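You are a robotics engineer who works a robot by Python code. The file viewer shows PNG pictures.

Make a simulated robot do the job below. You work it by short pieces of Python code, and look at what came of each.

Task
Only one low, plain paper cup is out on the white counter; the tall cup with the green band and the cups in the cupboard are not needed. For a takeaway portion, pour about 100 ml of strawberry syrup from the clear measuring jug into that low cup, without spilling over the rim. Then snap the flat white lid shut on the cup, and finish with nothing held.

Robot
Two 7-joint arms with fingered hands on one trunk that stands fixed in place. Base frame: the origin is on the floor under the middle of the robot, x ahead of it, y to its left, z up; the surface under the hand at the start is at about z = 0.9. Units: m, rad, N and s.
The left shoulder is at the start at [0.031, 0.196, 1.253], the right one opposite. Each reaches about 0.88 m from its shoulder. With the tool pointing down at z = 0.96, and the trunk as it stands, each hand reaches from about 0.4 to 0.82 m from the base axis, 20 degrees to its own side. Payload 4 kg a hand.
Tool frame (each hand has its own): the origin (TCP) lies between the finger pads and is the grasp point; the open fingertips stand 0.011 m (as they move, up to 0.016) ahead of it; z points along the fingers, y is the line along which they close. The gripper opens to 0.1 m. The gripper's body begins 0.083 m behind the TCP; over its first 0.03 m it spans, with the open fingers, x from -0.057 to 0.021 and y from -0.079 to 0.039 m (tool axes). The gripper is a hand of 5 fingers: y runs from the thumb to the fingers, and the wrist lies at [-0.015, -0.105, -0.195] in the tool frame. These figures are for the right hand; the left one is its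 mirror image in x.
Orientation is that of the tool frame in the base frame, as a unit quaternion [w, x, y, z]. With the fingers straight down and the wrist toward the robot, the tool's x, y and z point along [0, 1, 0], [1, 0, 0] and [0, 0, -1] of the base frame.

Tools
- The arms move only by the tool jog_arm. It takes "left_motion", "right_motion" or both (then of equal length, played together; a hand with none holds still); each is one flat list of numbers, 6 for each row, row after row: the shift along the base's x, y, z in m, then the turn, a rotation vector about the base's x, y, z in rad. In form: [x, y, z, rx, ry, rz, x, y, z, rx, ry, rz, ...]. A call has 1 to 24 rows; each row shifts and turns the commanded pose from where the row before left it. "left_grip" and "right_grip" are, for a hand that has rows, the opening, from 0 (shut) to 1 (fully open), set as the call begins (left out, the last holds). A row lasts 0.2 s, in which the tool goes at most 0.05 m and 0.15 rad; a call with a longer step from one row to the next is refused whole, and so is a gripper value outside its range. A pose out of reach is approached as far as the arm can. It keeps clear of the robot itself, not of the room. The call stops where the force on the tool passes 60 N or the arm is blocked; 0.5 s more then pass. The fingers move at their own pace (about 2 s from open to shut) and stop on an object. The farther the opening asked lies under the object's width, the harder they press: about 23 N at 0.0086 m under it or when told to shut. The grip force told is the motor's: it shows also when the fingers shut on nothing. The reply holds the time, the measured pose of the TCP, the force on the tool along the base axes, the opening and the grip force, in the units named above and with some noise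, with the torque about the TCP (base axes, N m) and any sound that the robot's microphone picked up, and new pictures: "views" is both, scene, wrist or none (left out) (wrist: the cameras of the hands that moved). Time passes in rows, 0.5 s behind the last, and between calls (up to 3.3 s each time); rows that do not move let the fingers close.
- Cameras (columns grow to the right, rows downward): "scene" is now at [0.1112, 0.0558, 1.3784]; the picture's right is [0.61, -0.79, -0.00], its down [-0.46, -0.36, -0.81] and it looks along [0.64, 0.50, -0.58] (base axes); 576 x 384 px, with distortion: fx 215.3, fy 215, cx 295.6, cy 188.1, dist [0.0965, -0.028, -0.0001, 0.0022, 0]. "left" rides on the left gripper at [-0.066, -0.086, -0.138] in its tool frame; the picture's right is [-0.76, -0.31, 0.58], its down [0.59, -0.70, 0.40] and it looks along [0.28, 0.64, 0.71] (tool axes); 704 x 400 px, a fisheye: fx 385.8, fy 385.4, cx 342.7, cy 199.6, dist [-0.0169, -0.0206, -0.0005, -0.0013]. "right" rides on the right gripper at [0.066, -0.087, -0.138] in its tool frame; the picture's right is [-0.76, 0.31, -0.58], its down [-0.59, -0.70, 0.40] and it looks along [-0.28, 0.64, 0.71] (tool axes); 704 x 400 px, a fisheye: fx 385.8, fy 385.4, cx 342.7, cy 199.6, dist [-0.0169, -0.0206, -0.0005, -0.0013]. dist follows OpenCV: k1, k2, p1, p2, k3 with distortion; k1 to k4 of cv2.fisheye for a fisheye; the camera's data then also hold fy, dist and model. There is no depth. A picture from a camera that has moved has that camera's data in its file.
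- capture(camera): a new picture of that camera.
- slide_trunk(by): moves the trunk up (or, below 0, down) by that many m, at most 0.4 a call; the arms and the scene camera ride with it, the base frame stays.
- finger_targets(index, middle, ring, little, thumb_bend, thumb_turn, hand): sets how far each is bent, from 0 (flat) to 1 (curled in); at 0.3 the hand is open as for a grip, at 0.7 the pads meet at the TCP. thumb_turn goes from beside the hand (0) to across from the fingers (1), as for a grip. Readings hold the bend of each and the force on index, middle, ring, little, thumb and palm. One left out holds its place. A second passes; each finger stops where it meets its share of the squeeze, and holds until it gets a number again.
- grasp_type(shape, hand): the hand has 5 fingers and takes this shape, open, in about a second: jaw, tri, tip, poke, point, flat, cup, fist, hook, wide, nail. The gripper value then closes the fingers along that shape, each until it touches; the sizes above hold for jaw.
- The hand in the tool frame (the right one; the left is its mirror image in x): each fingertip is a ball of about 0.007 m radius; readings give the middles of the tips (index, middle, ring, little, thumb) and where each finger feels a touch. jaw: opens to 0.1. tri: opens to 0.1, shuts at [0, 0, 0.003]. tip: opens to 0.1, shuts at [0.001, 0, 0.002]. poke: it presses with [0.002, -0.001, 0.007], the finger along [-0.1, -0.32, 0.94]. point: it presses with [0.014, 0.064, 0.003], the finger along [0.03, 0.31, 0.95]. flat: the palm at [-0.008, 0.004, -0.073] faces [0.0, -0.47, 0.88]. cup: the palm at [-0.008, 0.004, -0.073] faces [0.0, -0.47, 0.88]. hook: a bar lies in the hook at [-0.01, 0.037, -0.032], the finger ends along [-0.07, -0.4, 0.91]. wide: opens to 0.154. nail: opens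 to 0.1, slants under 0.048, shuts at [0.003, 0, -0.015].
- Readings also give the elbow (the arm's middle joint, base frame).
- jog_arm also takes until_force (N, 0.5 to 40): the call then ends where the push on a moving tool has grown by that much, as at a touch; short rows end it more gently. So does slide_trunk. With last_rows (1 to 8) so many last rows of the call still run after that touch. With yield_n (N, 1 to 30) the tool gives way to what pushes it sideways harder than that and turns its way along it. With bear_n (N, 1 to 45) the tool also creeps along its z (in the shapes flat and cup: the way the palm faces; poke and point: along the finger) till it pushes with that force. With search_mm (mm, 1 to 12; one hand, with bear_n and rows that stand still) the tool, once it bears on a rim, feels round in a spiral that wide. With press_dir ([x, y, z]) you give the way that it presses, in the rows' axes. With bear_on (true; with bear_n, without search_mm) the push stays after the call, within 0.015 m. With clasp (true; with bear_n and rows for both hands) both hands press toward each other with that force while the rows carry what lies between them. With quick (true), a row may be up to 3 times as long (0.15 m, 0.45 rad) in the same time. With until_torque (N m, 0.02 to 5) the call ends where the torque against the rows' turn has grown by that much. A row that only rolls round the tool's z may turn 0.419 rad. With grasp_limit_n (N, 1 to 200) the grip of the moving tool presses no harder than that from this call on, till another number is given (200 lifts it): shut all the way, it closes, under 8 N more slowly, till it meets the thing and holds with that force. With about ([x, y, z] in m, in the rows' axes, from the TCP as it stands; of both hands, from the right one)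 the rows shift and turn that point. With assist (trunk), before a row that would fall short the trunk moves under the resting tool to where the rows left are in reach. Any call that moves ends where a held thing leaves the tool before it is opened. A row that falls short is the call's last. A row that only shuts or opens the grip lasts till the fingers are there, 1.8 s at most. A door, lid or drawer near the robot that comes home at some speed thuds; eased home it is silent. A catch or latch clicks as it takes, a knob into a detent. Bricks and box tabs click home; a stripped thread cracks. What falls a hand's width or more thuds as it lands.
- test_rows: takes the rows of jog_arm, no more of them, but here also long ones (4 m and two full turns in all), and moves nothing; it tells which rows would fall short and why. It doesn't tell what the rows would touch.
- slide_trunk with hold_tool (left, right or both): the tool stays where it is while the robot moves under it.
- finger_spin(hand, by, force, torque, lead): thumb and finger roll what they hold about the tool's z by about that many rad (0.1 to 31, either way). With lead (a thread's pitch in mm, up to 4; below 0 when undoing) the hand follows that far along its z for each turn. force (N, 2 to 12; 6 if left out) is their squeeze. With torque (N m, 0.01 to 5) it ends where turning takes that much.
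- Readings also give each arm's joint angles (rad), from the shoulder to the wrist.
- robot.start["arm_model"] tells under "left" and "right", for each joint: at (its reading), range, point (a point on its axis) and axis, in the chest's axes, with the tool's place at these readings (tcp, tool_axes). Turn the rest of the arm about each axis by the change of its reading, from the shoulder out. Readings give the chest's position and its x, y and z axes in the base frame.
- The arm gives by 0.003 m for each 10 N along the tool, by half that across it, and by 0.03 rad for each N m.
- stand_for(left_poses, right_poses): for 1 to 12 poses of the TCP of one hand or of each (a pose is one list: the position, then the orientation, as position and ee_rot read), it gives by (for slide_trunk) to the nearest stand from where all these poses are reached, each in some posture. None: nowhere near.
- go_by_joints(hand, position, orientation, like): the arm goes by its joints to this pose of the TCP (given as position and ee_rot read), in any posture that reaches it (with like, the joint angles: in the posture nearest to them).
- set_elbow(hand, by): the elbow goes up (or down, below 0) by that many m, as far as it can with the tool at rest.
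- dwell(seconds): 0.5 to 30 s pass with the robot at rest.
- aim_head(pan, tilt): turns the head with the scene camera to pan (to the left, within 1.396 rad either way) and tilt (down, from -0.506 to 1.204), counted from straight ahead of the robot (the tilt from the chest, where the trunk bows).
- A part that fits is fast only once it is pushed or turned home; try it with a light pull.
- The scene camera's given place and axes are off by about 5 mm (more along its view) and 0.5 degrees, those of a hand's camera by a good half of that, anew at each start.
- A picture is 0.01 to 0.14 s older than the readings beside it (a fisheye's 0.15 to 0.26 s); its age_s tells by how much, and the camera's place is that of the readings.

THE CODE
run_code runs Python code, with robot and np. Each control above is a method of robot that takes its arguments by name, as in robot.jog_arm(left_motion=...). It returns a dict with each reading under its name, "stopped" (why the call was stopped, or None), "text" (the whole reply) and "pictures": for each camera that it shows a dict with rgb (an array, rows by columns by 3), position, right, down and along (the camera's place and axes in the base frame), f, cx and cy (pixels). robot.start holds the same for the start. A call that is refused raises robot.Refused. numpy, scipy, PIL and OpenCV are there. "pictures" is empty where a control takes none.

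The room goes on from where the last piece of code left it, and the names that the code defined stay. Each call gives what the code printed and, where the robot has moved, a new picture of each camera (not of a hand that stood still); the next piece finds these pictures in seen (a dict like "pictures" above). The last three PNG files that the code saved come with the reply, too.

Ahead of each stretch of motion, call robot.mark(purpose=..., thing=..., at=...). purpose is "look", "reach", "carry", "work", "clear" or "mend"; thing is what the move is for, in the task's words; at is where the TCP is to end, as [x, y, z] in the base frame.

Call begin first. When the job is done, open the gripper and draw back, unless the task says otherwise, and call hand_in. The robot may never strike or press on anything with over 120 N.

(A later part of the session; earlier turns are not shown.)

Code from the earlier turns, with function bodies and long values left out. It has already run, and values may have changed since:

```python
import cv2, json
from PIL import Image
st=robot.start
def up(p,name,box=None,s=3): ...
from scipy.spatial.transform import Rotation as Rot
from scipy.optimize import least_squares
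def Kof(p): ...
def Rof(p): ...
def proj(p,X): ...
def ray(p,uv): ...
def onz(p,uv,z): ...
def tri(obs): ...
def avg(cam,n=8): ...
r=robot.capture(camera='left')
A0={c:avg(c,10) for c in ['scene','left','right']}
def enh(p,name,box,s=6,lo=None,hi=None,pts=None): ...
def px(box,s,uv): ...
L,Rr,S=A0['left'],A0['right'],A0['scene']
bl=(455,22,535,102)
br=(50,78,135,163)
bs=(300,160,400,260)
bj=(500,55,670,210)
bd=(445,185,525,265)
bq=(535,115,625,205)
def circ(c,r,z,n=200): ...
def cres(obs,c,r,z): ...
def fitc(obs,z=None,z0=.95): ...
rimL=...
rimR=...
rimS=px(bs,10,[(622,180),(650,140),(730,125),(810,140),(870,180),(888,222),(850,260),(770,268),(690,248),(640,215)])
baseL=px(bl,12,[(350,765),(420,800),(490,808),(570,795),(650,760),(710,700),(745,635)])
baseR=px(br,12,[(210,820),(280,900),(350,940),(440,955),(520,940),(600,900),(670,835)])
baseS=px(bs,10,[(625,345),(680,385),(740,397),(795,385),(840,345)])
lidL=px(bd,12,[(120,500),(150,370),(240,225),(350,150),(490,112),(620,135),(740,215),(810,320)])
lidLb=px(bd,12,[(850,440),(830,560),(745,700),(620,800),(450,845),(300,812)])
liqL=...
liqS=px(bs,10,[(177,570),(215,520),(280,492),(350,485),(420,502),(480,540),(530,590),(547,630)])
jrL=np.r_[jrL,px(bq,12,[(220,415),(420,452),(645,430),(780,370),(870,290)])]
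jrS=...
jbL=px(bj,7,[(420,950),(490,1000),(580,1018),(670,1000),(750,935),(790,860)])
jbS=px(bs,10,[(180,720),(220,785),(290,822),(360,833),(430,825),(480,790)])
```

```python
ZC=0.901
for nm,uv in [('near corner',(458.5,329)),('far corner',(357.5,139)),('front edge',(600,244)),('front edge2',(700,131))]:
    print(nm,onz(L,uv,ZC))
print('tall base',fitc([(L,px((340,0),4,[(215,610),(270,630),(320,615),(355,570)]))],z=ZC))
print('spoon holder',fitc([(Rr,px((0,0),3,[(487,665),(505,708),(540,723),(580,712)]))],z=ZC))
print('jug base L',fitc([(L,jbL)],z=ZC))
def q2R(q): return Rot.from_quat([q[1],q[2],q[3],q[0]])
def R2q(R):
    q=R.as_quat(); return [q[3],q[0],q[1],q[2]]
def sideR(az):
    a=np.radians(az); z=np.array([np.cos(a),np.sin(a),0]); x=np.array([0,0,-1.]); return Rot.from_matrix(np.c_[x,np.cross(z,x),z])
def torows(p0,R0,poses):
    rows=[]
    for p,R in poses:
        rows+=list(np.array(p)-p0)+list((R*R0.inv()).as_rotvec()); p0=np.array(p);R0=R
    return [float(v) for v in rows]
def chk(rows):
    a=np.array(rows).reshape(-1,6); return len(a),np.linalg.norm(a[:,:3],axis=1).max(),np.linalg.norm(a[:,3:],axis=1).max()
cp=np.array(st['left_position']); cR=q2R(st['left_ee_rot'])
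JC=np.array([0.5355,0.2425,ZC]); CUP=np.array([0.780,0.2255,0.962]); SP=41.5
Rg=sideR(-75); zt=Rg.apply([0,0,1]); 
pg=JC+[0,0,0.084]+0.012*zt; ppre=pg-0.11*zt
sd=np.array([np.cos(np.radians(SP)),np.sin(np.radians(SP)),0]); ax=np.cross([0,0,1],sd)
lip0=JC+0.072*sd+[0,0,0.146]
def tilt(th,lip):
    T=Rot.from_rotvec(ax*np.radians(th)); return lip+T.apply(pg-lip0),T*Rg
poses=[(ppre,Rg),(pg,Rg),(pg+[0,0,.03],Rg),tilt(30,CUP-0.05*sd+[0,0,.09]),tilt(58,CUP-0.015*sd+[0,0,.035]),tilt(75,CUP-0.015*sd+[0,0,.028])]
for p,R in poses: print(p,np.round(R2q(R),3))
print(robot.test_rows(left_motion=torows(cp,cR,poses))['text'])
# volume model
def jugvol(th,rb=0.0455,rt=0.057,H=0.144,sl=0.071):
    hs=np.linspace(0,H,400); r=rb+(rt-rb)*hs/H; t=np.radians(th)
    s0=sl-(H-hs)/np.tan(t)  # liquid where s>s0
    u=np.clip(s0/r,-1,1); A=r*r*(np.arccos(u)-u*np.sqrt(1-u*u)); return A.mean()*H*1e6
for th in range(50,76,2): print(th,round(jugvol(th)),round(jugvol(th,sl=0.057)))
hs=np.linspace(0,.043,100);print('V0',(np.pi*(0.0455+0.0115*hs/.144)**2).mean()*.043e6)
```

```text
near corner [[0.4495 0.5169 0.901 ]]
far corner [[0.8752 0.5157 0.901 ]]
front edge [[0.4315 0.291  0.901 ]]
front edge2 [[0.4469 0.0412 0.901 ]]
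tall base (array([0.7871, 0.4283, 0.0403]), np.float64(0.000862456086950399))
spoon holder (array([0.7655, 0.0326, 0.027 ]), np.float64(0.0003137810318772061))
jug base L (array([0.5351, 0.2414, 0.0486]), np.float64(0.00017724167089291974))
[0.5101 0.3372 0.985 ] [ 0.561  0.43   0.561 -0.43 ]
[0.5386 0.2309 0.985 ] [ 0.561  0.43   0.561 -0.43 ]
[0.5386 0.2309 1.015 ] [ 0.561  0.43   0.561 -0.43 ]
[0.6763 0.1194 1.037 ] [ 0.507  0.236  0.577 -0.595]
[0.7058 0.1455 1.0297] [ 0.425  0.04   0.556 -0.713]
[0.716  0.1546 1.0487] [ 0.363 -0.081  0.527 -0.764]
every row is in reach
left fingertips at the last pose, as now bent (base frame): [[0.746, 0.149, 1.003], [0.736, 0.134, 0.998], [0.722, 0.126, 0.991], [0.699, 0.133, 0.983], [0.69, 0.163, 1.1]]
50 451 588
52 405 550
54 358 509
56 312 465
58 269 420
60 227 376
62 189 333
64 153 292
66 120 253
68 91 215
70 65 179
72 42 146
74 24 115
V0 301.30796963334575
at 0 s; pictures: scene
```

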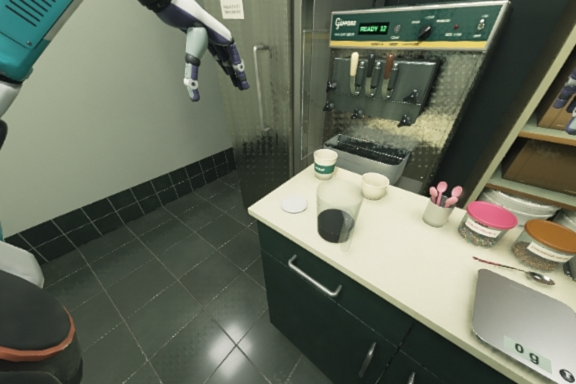

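```python
from scipy.spatial.transform import Slerp
def ease(t,k=0.25):
    # trapezoid speed profile
    t=np.asarray(t,float); v=1/(1-k)
    return np.where(t<k,v*t*t/(2*k),np.where(t>1-k,1-v*(1-t)**2/(2*k),v*(t-k/2)))
def bez(P,t):
    P=[np.array(p,float) for p in P]
    while len(P)>1: P=[a*(1-t)+b*t for a,b in zip(P[:-1],P[1:])]
    return P[0]
def path(P,R0,R1,n,r0=0,r1=1):
    sl=Slerp([0,1],Rot.concatenate([R0,R1])); ts=np.arange(1,n+1)/n
    return [(bez(P,float(ease(t))),sl(float(np.clip(ease(np.clip((t-r0)/(r1-r0),0,1)),0,1)))) for t in ts]
LOG=[]
def show(r,h='left'):
    print('t',r['t'],'stopped',r['stopped'])
    for k in ['position','ee_rot','ft_force','moment','grip_width','grip_force','bend','finger forces','fingertips','joint angles','elbow']:
        print(' ',k,r.get(h+'_'+k))
    ex=[k for k in r if not k.startswith('left_') and not k.startswith('right_') and k not in('text','pictures','t','stopped')]
    print(' ',{k:r[k] for k in ex})
def go(poses,**kw):
    global cp,cR,last
    rows=torows(cp,cR,poses); print('rows',chk(rows))
    r=robot.jog_arm(left_motion=rows,**kw); last=r; LOG.append(r)
    if r['stopped'] is None: cp,cR=np.array(poses[-1][0]),poses[-1][1]
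    else: cp,cR=np.array(r['left_position']),q2R(r['left_ee_rot'])
    print('err',np.array(r['left_position'])-cp,(q2R(r['left_ee_rot'])*cR.inv()).as_rotvec())
    return r
robot.mark(purpose='reach',thing='clear measuring jug',at=[float(v) for v in pg])
r=robot.grasp_type(shape='wide',hand='left'); show(r)
ppre=pg-0.115*zt
poses=path([cp,cp+[0.02,0,-0.13],ppre-0.09*zt+[0,0,0.02],ppre],cR,Rg,17,0,0.95)
r=go(poses,left_grip=0.92); show(r); print(r['text'])
```

```text
t 0.9 stopped None
  position [0.3956, 0.4584, 1.2776]
  ee_rot [0.0, 0.707, 0.707, 0.0]
  ft_force [0.7, 0.1, 0.4]
  moment [-0.05, 0.0, 0.02]
  grip_width 0.152
  grip_force 0.0
  bend [0.12, 0.15, 0.13, 0.0, 0.0, 1.0]
  finger forces [0.0, 0.0, 0.0, 0.0, 0.0, 0.0]
  fingertips [[-0.0062, 0.0808, -0.0192], [0.0112, 0.082, -0.0141], [0.028, 0.0813, -0.0162], [0.0459, 0.0729, -0.0381], [0.0002, -0.0852, -0.0133]]
  joint angles [0.36, 1.555, 0.393, 1.881, 1.578, -1.642, 0.305]
  elbow [0.0568, 0.5404, 1.2671]
  {'trunk travel left (down, up)': [-0.45, 0.297], 'chest position': [0.0116, -0.0002, 1.2534], 'chest axes': [[0.9993, -0.0003, -0.0366], [0.0003, 1.0, -0.0001], [0.0366, 0.0001, 0.9993]], 'head pan, tilt': [0.66, 0.62]}
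rows (17, np.float64(0.031603671116124235), np.float64(0.13109054596178524))
err [-0.0005 -0.0004  0.0001] [ 0.0022 -0.0017 -0.0012]
t 4.8 stopped None
  position [0.5083, 0.3416, 0.9851]
  ee_rot [0.561, 0.432, 0.561, -0.43]
  ft_force [0.0, -0.8, -0.2]
  moment [-0.05, 0.01, 0.0]
  grip_width 0.1402
  grip_force 0.1
  bend [0.16, 0.17, 0.15, 0.03, 0.0, 1.0]
  finger forces [0.1, 0.0, 0.0, 0.1, 0.0, 0.0]
  fingertips [[-0.0059, 0.0769, -0.015], [0.0103, 0.0783, -0.0105], [0.0279, 0.0787, -0.0138], [0.0453, 0.0721, -0.0368], [0.0008, -0.0778, -0.0099]]
  joint angles [0.199, 0.279, 0.635, 1.478, 1.644, -1.321, 0.209]
  elbow [0.1076, 0.3087, 0.9345]
  {"left joints allow a turn about the tool's z of": [1.396, -2.443], 'trunk travel left (down, up)': [-0.45, 0.297], 'chest position': [0.0114, -0.0004, 1.2534], 'chest axes': [[0.9993, 0.0006, -0.0365], [-0.0006, 1.0, 0.0], [0.0365, 0.0, 0.9993]], 'head pan, tilt': [0.66, 0.62]}
t: 4.8
left_position: [0.5083, 0.3416, 0.9851]
left_ee_rot: [0.561, 0.432, 0.561, -0.43]
left_ft_force: [0.0, -0.8, -0.2]
left_moment: [-0.05, 0.01, 0.0]
left_grip_width: 0.1402
left_grip_force: 0.1
left_shape: wide
left_bend: [0.16, 0.17, 0.15, 0.03, 0.0, 1.0]
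left_finger forces: [0.1, 0.0, 0.0, 0.1, 0.0, 0.0]
left_fingertips: [[-0.0059, 0.0769, -0.015], [0.0103, 0.0783, -0.0105], [0.0279, 0.0787, -0.0138], [0.0453, 0.0721, -0.0368], [0.0008, -0.0778, -0.0099]]
left_joint angles: [0.199, 0.279, 0.635, 1.478, 1.644, -1.321, 0.209]
left_elbow: [0.1076, 0.3087, 0.9345]
right_position: [0.623, -0.042, 1.2653]
right_ee_rot: [0.0, 0.707, 0.707, 0.0]
right_ft_force: [-0.1, -0.3, -0.5]
right_moment: [0.03, -0.03, 0.0]
right_grip_width: 0.1
right_grip_force: 0.1
right_shape: jaw
right_bend: [0.3, 0.3, 0.3, 0.3, 0.3, 0.98]
right_finger forces: [0.0, 0.0, 0.0, 0.1, 0.1, 0.1]
right_fingertips: [[0.0063, 0.0548, 0.0003], [-0.011, 0.0569, 0.0044], [-0.0282, 0.0577, -0.0002], [-0.0427, 0.0527, -0.0209], [-0.0004, -0.0585, 0.0027]]
right_joint angles: [1.566, 0.239, -0.826, 1.388, 0.777, -1.869, 0.761]
right_elbow: [0.3677, -0.2572, 1.2607]
left joints allow a turn about the tool's z of: [1.396, -2.443]
trunk travel left (down, up): [-0.45, 0.297]
chest position: [0.0114, -0.0004, 1.2534]
chest axes: [[0.9993, 0.0006, -0.0365], [-0.0006, 1.0, 0.0], [0.0365, 0.0, 0.9993]]
head pan, tilt: [0.66, 0.62]
at 5 s; pictures: scene, left
```

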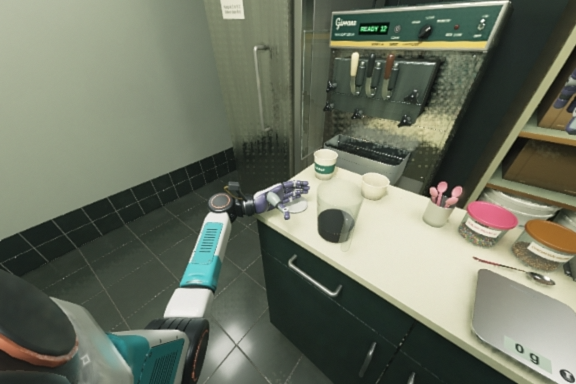

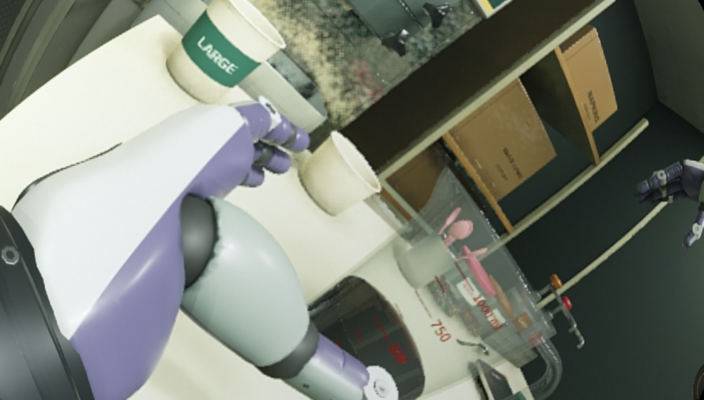

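```python
A1={c:avg(c,8) for c in ['scene','left']}
L1=A1['left']; print(L1['position'])
def jugpts(c=JC,rb=0.0475,rt=0.0587,H=0.147,zl=0.046):
    return [np.r_[circ(c,rb,c[2]),circ(c,rt,c[2]+H)],circ(c,rb+(rt-rb)*zl/H-0.001,c[2]+zl),np.r_[circ(CUP,0.0437,0.9612),circ(CUP,0.0356,ZC)],np.array([lip0,[0.4668,0.1786,0.9313],[0.4742,0.1876,1.0304]])]
b1=(280,120,600,400)
enh(L1,'a.png',b1,4,pts=jugpts())
enh(L1,'b.png',b1,4)
enh(A1['scene'],'c.png',(180,140,400,290),6)
```

```text
[0.3882 0.4538 1.0514]
at 5 s; pictures: a.png, b.png, c.png
```

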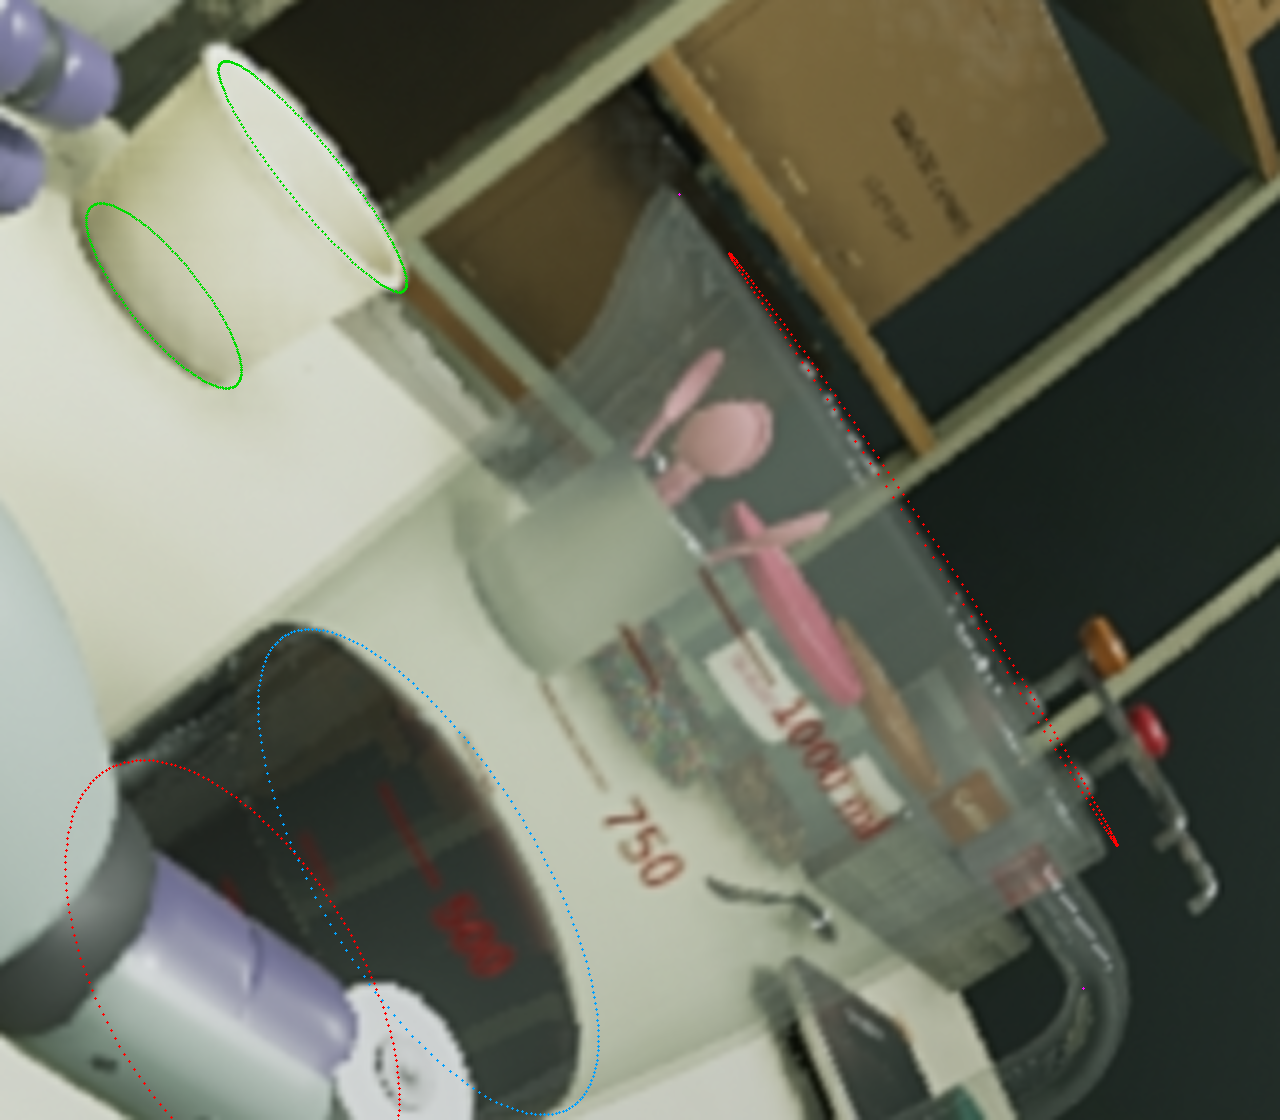

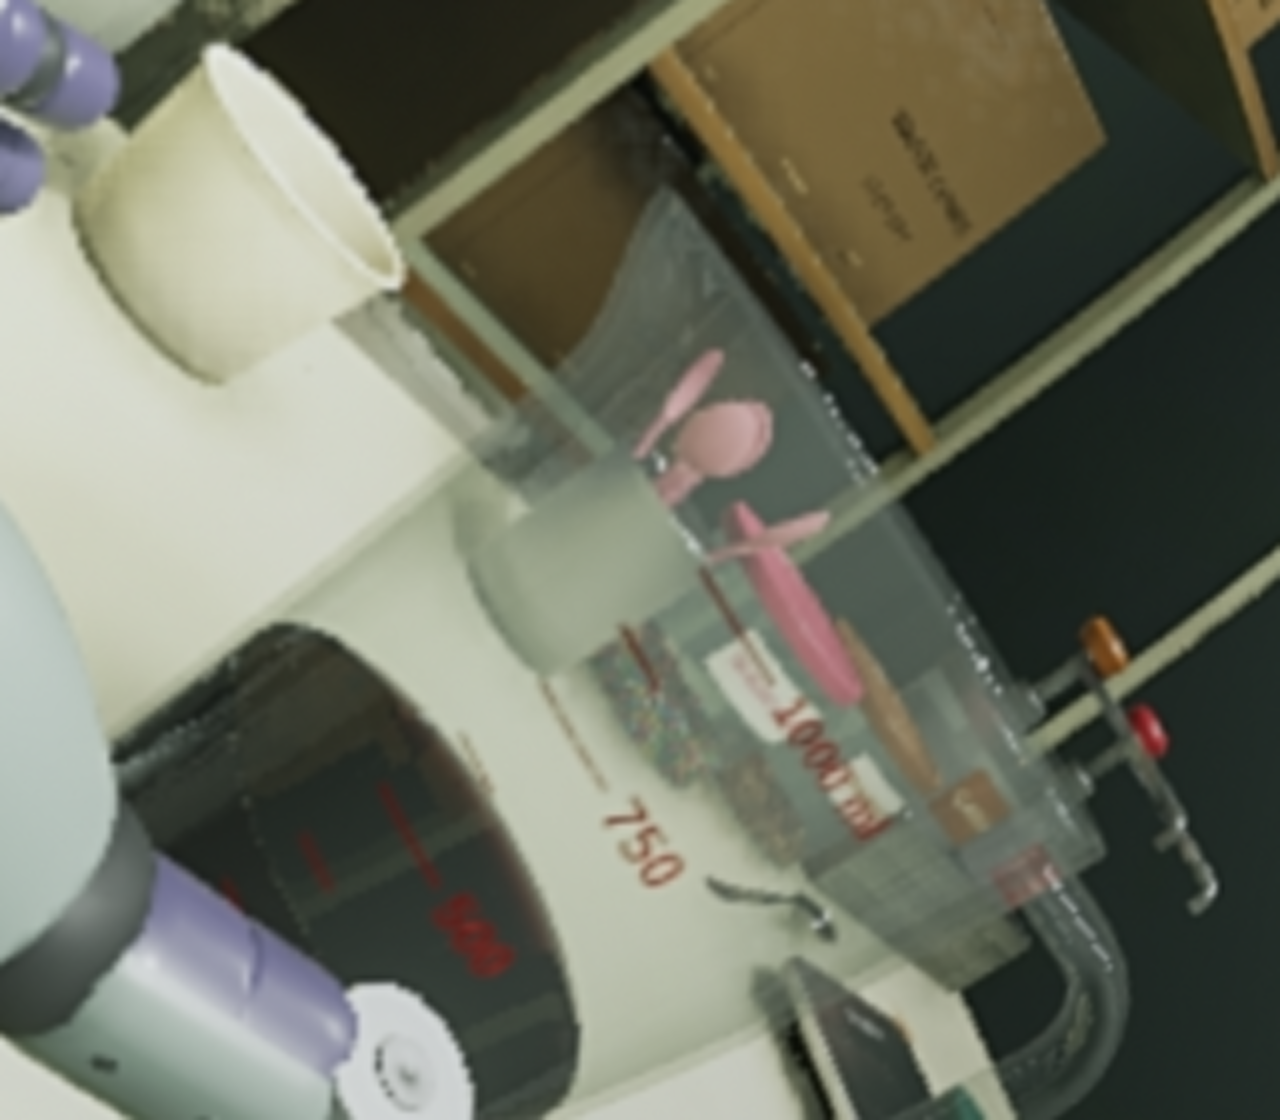

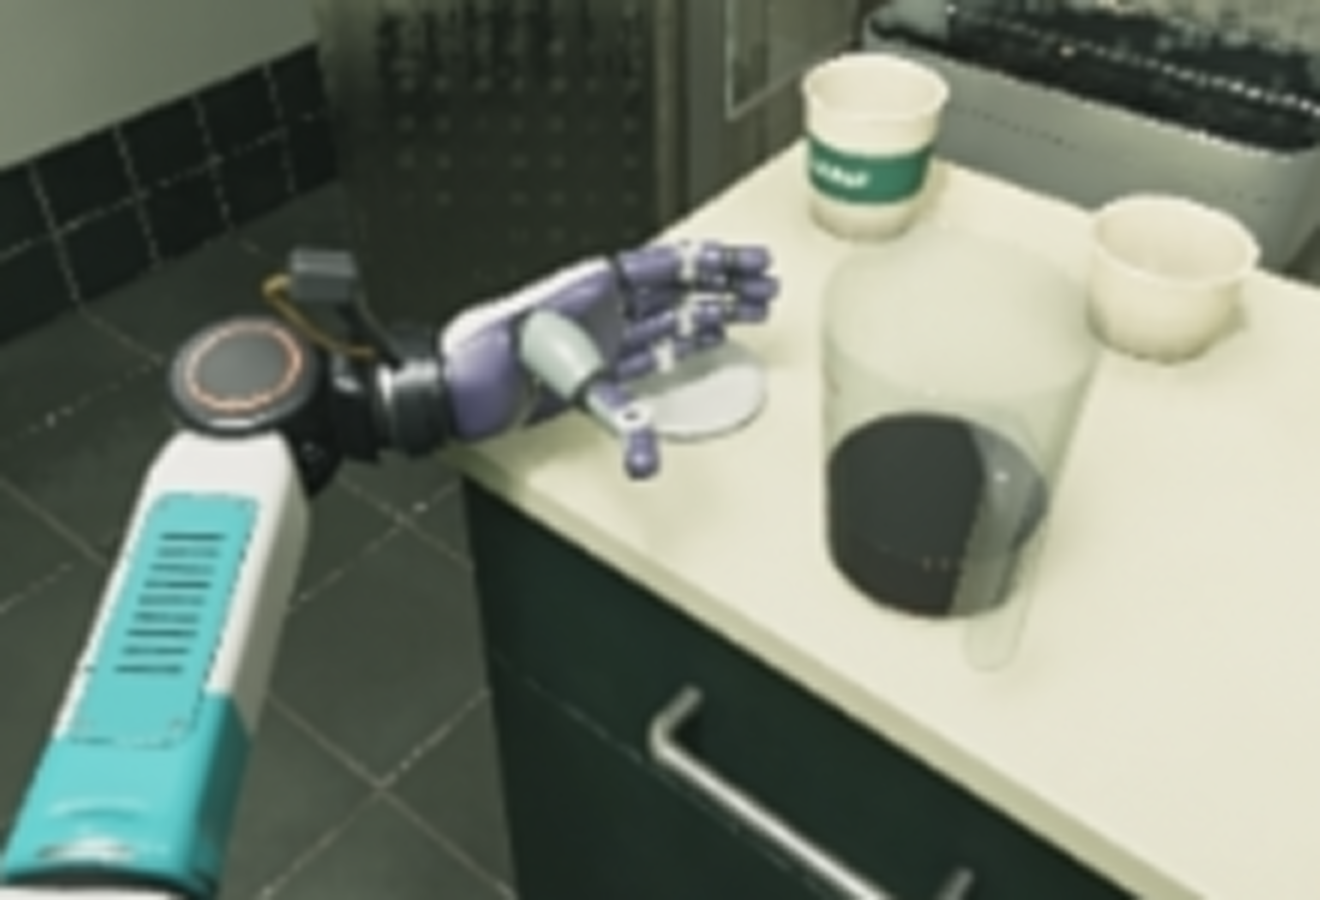

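```python
pg=JC+[0,0,0.084]+0.010*zt
robot.mark(purpose='reach',thing='clear measuring jug',at=[float(v) for v in pg])
r=go(path([cp,pg],cR,Rg,8)); show(r)
A2={c:avg(c,4) for c in ['scene','left']}
enh(A2['scene'],'a.png',(240,150,400,270),7)
enh(A2['left'],'b.png',(0,0,704,400),2,pts=jugpts(H=.145,zl=.043))
```

```text
rows (8, np.float64(0.018833333333333358), np.float64(0.0))
err [-0.0001 -0.0004 -0.0003] [ 0.0031 -0.0006 -0.002 ]
t 6.9 stopped None
  position [0.538, 0.2324, 0.9847]
  ee_rot [0.56, 0.432, 0.561, -0.43]
  ft_force [0.0, 0.6, 0.0]
  moment [-0.01, 0.01, 0.03]
  grip_width 0.1408
  grip_force 0.1
  bend [0.16, 0.17, 0.15, 0.03, 0.0, 1.0]
  finger forces [0.4, 0.0, 0.0, 0.1, 0.3, 0.1]
  fingertips [[-0.0059, 0.0769, -0.015], [0.0103, 0.0783, -0.0105], [0.0279, 0.0787, -0.0138], [0.0453, 0.0721, -0.0368], [-0.0001, -0.0793, -0.0097]]
  joint angles [0.126, 0.239, 0.347, 1.644, 1.618, -1.009, 0.279]
  elbow [0.0887, 0.2897, 0.9235]
  {"left joints allow a turn about the tool's z of": [1.745, -2.793], 'trunk travel left (down, up)': [-0.45, 0.297], 'chest position': [0.0117, -0.0006, 1.253], 'chest axes': [[0.9993, 0.0002, -0.0368], [-0.0002, 1.0, 0.0001], [0.0368, -0.0001, 0.9993]], 'head pan, tilt': [0.66, 0.62]}
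at 7 s; pictures: scene, left, a.png, b.png
```

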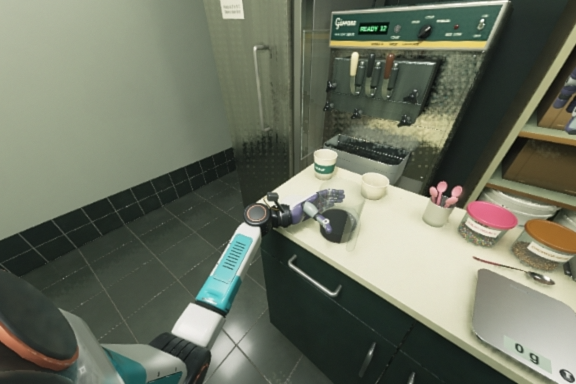

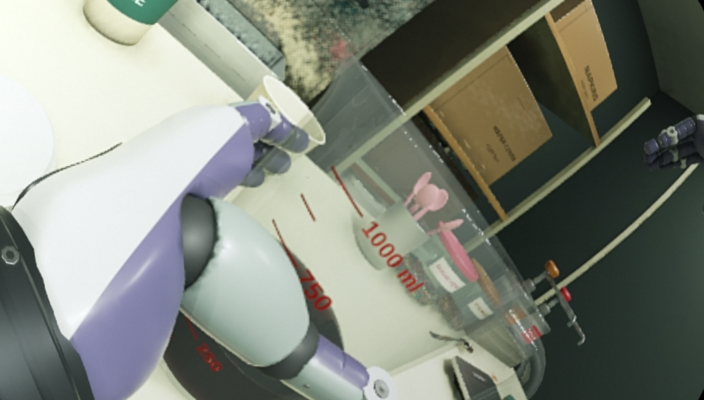

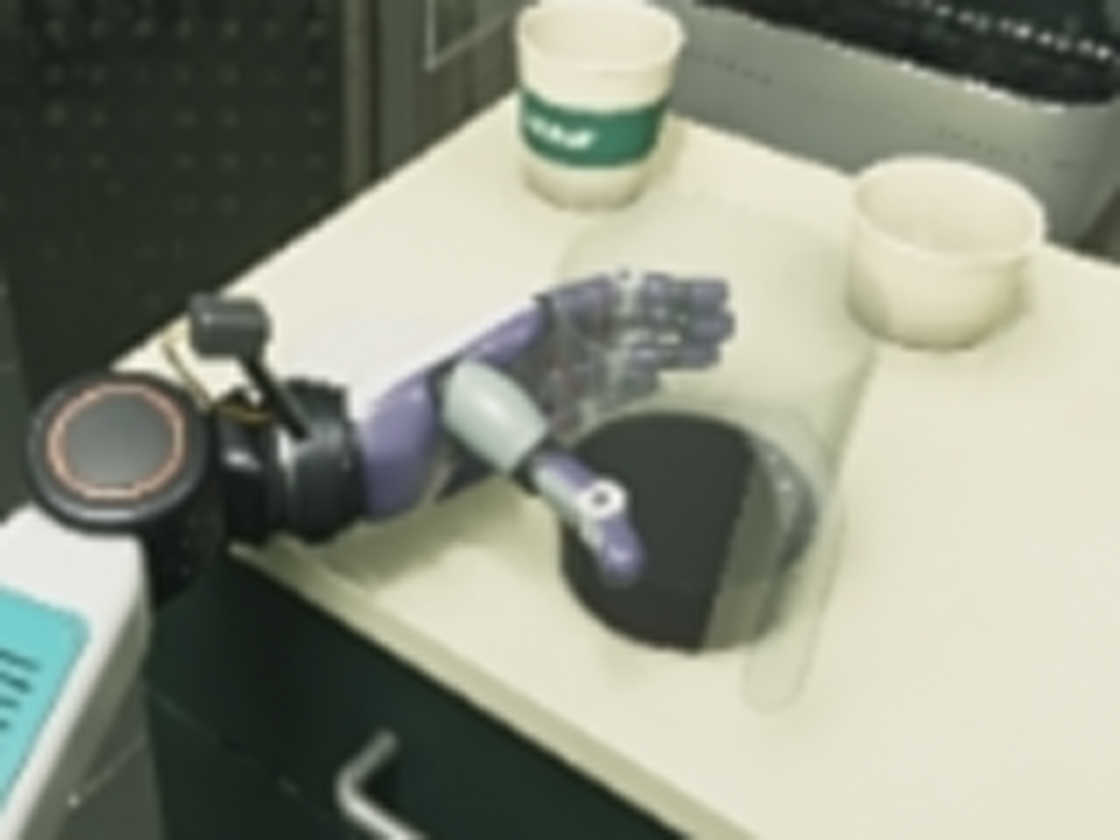

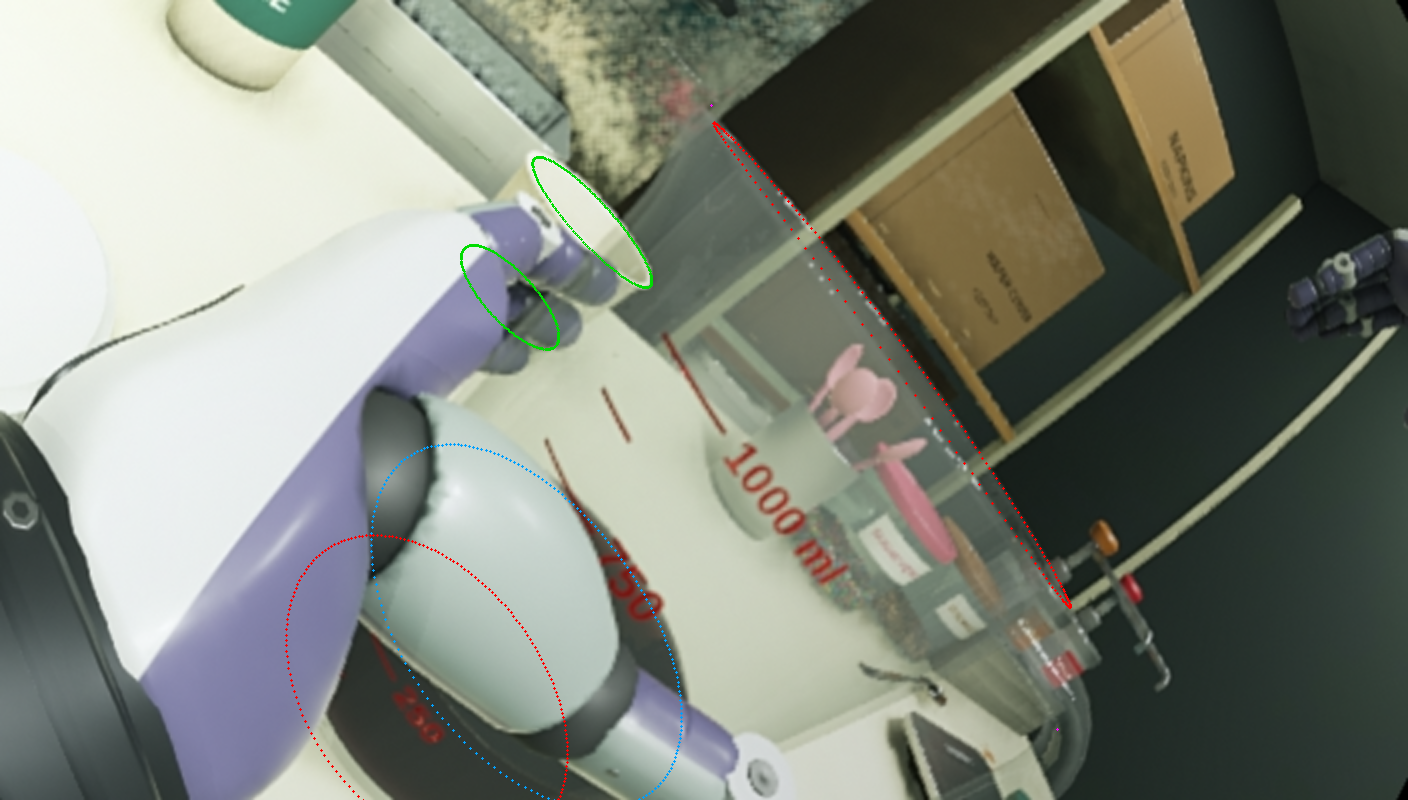

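```python
print(last['text'])
r=go([(cp,cR)]*3,left_grip=0.0); print(r['text'])
A3={c:avg(c,4) for c in ['scene','left']}
enh(A3['scene'],'a.png',(240,150,400,270),7)
enh(A3['left'],'b.png',(0,0,704,400),2,pts=jugpts(H=.145,zl=.043))
```

```text
t: 6.9
left_position: [0.538, 0.2324, 0.9847]
left_ee_rot: [0.56, 0.432, 0.561, -0.43]
left_ft_force: [0.0, 0.6, 0.0]
left_moment: [-0.01, 0.01, 0.03]
left_grip_width: 0.1408
left_grip_force: 0.1
left_shape: wide
left_bend: [0.16, 0.17, 0.15, 0.03, 0.0, 1.0]
left_finger forces: [0.4, 0.0, 0.0, 0.1, 0.3, 0.1]
left_fingertips: [[-0.0059, 0.0769, -0.015], [0.0103, 0.0783, -0.0105], [0.0279, 0.0787, -0.0138], [0.0453, 0.0721, -0.0368], [-0.0001, -0.0793, -0.0097]]
left_touch: [[-0.0092, 0.0591, -0.037], -, -, -, [0.004, -0.0412, -0.0347]]
left_joint angles: [0.126, 0.239, 0.347, 1.644, 1.618, -1.009, 0.279]
left_elbow: [0.0887, 0.2897, 0.9235]
right_position: [0.6232, -0.0418, 1.2649]
right_ee_rot: [0.0, 0.707, 0.707, 0.0]
right_ft_force: [-0.6, -0.6, 0.4]
right_moment: [0.01, 0.03, 0.03]
right_grip_width: 0.1
right_grip_force: 0.0
right_shape: jaw
right_bend: [0.3, 0.3, 0.3, 0.3, 0.3, 0.98]
right_finger forces: [0.0, 0.1, 0.0, 0.1, 0.0, 0.2]
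right_fingertips: [[0.0063, 0.0548, 0.0003], [-0.011, 0.0569, 0.0044], [-0.0282, 0.0577, -0.0002], [-0.0427, 0.0527, -0.0209], [-0.0004, -0.0585, 0.0027]]
right_joint angles: [1.566, 0.239, -0.826, 1.388, 0.777, -1.869, 0.761]
right_elbow: [0.3713, -0.2562, 1.258]
left joints allow a turn about the tool's z of: [1.745, -2.793]
trunk travel left (down, up): [-0.45, 0.297]
chest position: [0.0117, -0.0006, 1.253]
chest axes: [[0.9993, 0.0002, -0.0368], [-0.0002, 1.0, 0.0001], [0.0368, -0.0001, 0.9993]]
head pan, tilt: [0.66, 0.62]
rows (3, np.float64(0.0), np.float64(0.0))
err [ 0.0001 -0.0005 -0.0003] [ 0.0005 -0.004   0.0011]
t: 8.7
left_position: [0.5382, 0.2323, 0.9847]
left_ee_rot: [0.562, 0.431, 0.56, -0.429]
left_ft_force: [1.2, 0.0, 0.0]
left_mean force: [0.29, 0.83, 0.17]
left_moment: [-0.11, -0.17, 0.07]
left_grip_width: 0.1191
left_grip_force: 22.9
left_shape: wide
left_bend: [0.25, 0.29, 0.25, 0.2, 0.0, 1.0]
left_finger forces: [11.4, 7.6, 0.0, 0.0, 17.8, 0.0]
left_fingertips: [[-0.0059, 0.0655, -0.0073], [0.011, 0.0603, 0.0009], [0.0279, 0.0665, -0.0053], [0.0438, 0.0607, -0.026], [-0.0005, -0.0626, 0.0006]]
left_touch: [[-0.0074, 0.0557, -0.0259], [0.0098, 0.0541, -0.0175], -, -, [0.001, -0.0457, -0.0312]]
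left_joint angles: [0.124, 0.237, 0.347, 1.642, 1.621, -1.009, 0.274]
left_elbow: [0.0893, 0.2877, 0.9278]
right_position: [0.6233, -0.0414, 1.2651]
right_ee_rot: [0.0, 0.707, 0.707, 0.0]
right_ft_force: [0.1, -0.6, 0.0]
right_mean force: [0.16, 0.05, -0.04]
right_moment: [-0.02, -0.03, -0.01]
right_grip_width: 0.1
right_grip_force: 0.1
right_shape: jaw
right_bend: [0.3, 0.3, 0.3, 0.3, 0.3, 0.98]
right_finger forces: [0.0, 0.0, 0.0, 0.0, 0.0, 0.0]
right_fingertips: [[0.0063, 0.0548, 0.0003], [-0.011, 0.0569, 0.0044], [-0.0282, 0.0577, -0.0002], [-0.0427, 0.0527, -0.0209], [-0.0004, -0.0585, 0.0027]]
right_joint angles: [1.566, 0.237, -0.826, 1.386, 0.778, -1.869, 0.761]
right_elbow: [0.3713, -0.2562, 1.258]
left joints allow a turn about the tool's z of: [1.745, -2.793]
trunk travel left (down, up): [-0.45, 0.297]
chest position: [0.012, -0.0003, 1.2529]
chest axes: [[0.9993, 0.0001, -0.037], [-0.0001, 1.0, -0.0001], [0.037, 0.0001, 0.9993]]
head pan, tilt: [0.66, 0.62]
at 9 s; pictures: scene, left, a.png, b.png
```

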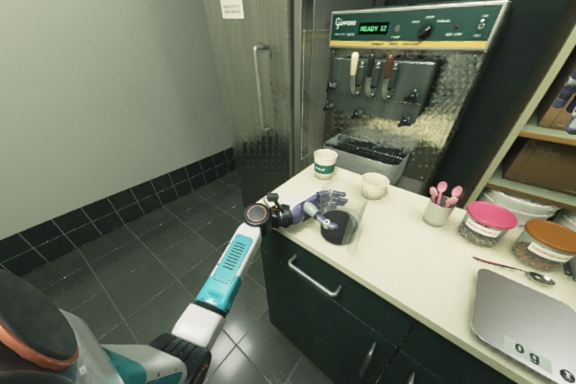

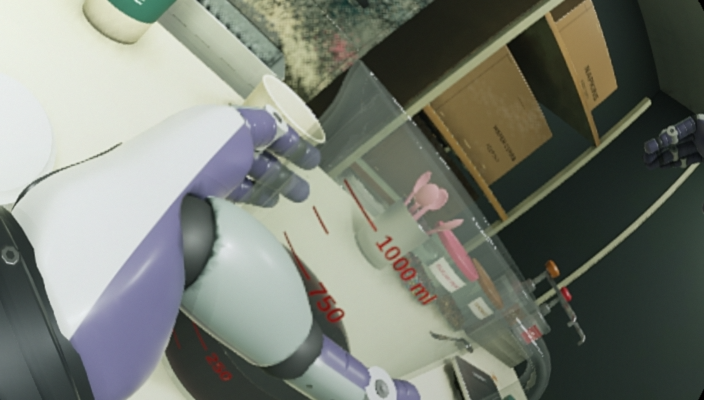

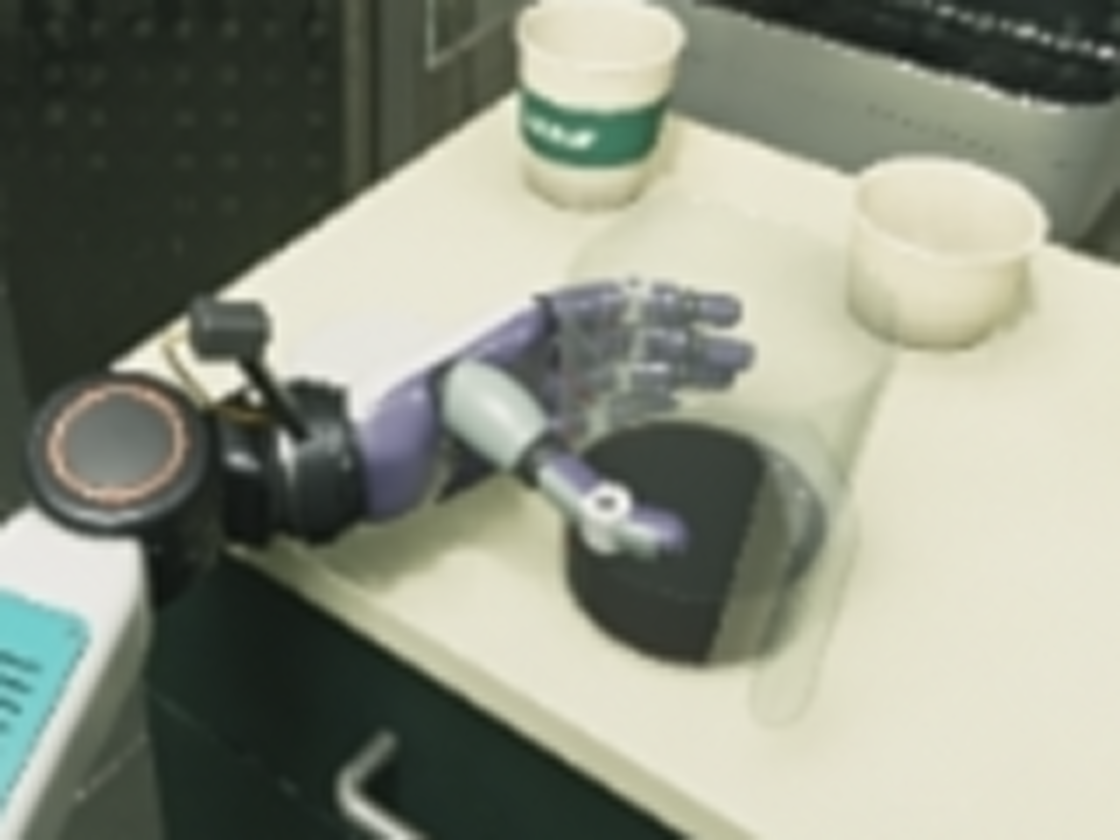

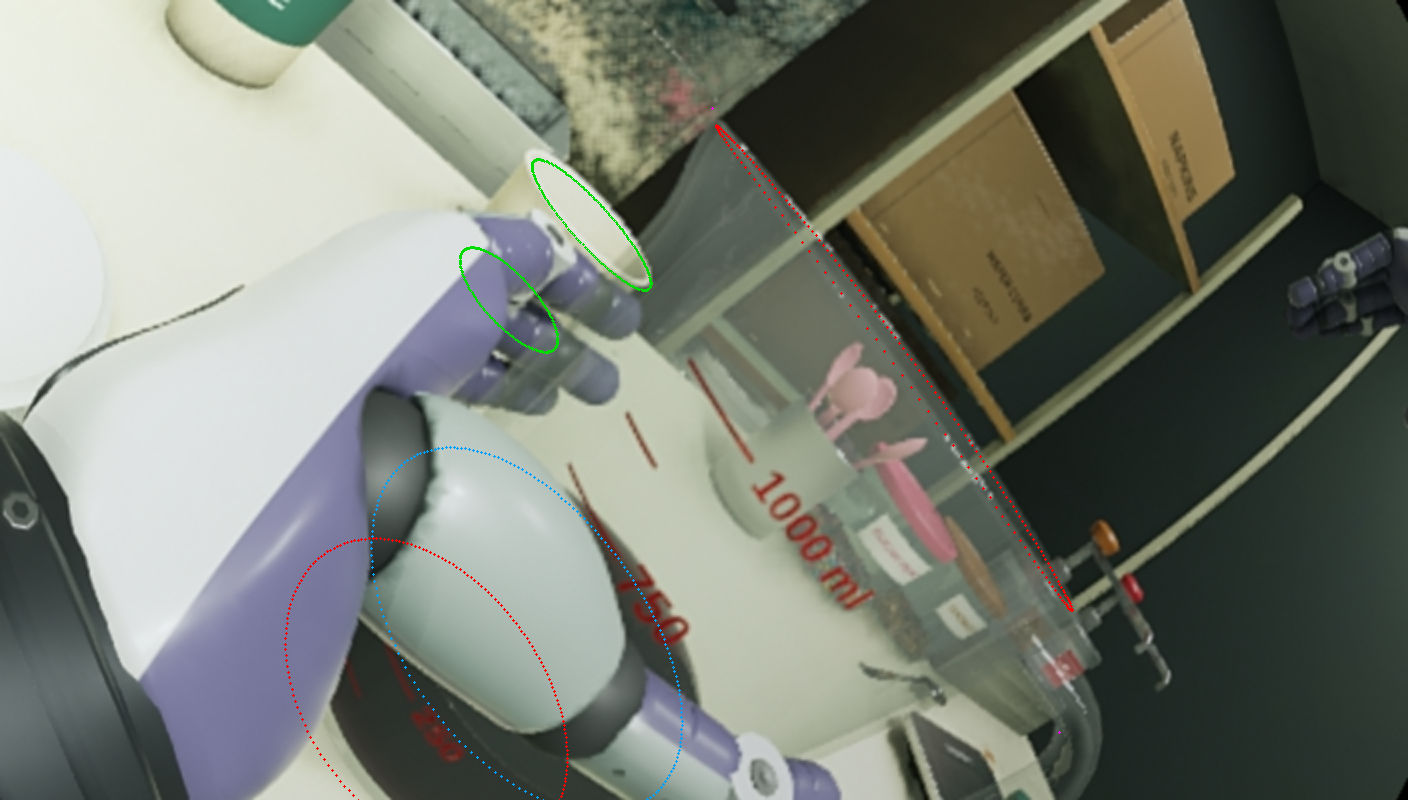

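```python
def darkedge(p,box,thr):
    x0,y0,x1,y1=box; g=p['f32'][y0:y1,x0:x1].mean(2); G=cv2.resize(g,None,fx=8,fy=8,interpolation=cv2.INTER_CUBIC)
    m=(G<thr).astype(np.uint8); cs,_=cv2.findContours(m,cv2.RETR_EXTERNAL,cv2.CHAIN_APPROX_NONE); c=max(cs,key=cv2.contourArea)[:,0,:]
    return px(box,8,c)
for nm,A in [('A0',A0),('A1',A1),('A2',A2),('A3',A3)]:
    p=A['scene']; e=darkedge(p,(312,200,365,250),150)
    low=e[(e[:,1]>e[:,1].max()-9)&(e[:,0]<e[:,0].min()+21)]
    s=least_squares(lambda q:cres([(p,low)],q,0.046,0.905),[.53,.24]); print(nm,s.x,np.std(s.fun))
A3={c:avg(c,10) for c in ['scene','left']}
enh(A3['scene'],'a.png',(300,160,400,260),10,130,240)
enh(A3['left'],'b.png',(280,30,600,400),3,20,160)
```

```text
A0 [0.5338 0.2431] 0.0002480707050878175
A1 [0.5339 0.2432] 0.0002752559260139998
A2 [0.5371 0.2373] 0.0002500610144497555
A3 [0.5335 0.2327] 0.00029565387634554485
at 9 s; pictures: a.png, b.png
```

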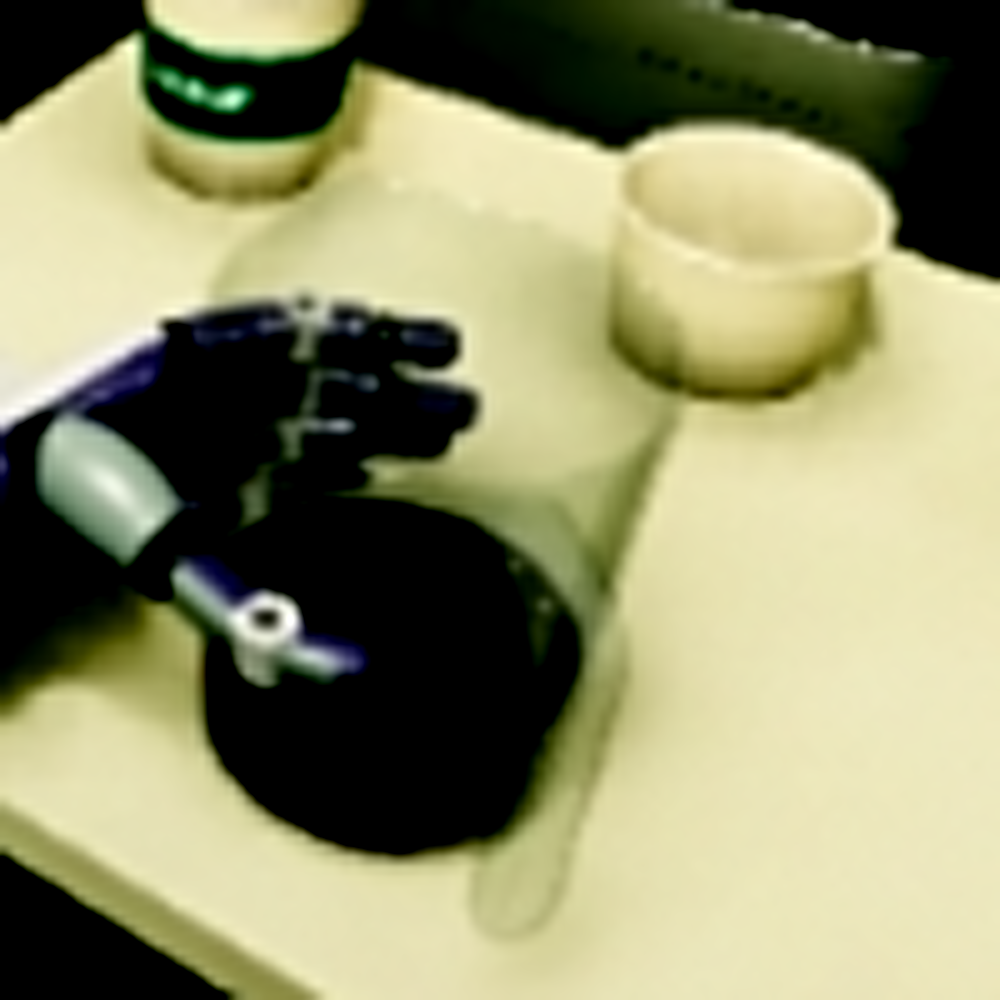

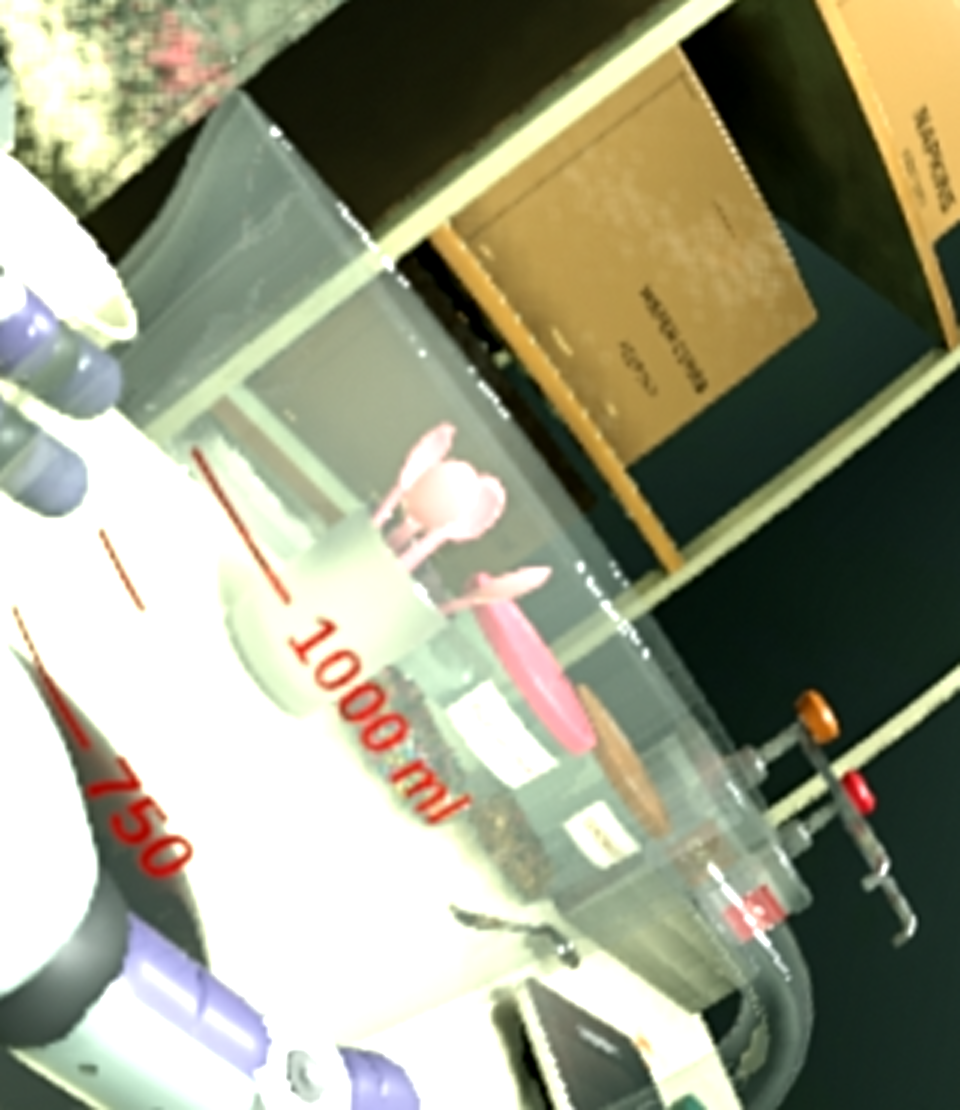

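```python
r=robot.finger_targets(ring=0.31,little=0.29,hand='left'); last=r
def brief(r):
    for l in r['text'].split('\n'):
        if not l.startswith('right_') and not l.startswith('chest') and not l.startswith('head') and not l.startswith('trunk'): print(l)
brief(r)
p=avg('scene',4); e=darkedge(p,(312,200,365,250),150)
low=e[(e[:,1]>e[:,1].max()-9)&(e[:,0]<e[:,0].min()+21)]
s=least_squares(lambda q:cres([(p,low)],q,0.046,0.905),[.53,.24]); print(s.x,np.std(s.fun))
```

```text
t: 9.7
left_position: [0.5382, 0.2325, 0.9846]
left_ee_rot: [0.562, 0.432, 0.56, -0.429]
left_ft_force: [0.6, 0.7, -0.1]
left_mean force: [0.62, 0.45, -0.04]
left_moment: [0.01, -0.2, 0.06]
left_grip_width: 0.1124
left_grip_force: 19.2
left_shape: fingers
left_bend: [0.27, 0.3, 0.27, 0.31, 0.04, 0.98]
left_finger forces: [9.3, 5.8, 4.2, 0.8, 18.4, 0.1]
left_fingertips: [[-0.0058, 0.063, -0.0058], [0.0107, 0.0572, 0.0011], [0.029, 0.0622, -0.002], [0.044, 0.0527, -0.0217], [0.0, -0.0643, 0.0011]]
left_touch: [[-0.0083, 0.0536, -0.0239], [0.0098, 0.0517, -0.0159], [0.0283, 0.0483, -0.0218], [0.0443, 0.0443, -0.0279], [-0.0016, -0.0478, -0.0311]]
left_joint angles: [0.126, 0.236, 0.349, 1.642, 1.621, -1.009, 0.271]
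left_elbow: [0.0893, 0.2877, 0.9278]
[0.5308 0.2311] 0.0002738654022216231
at 10 s; pictures: scene, left
```

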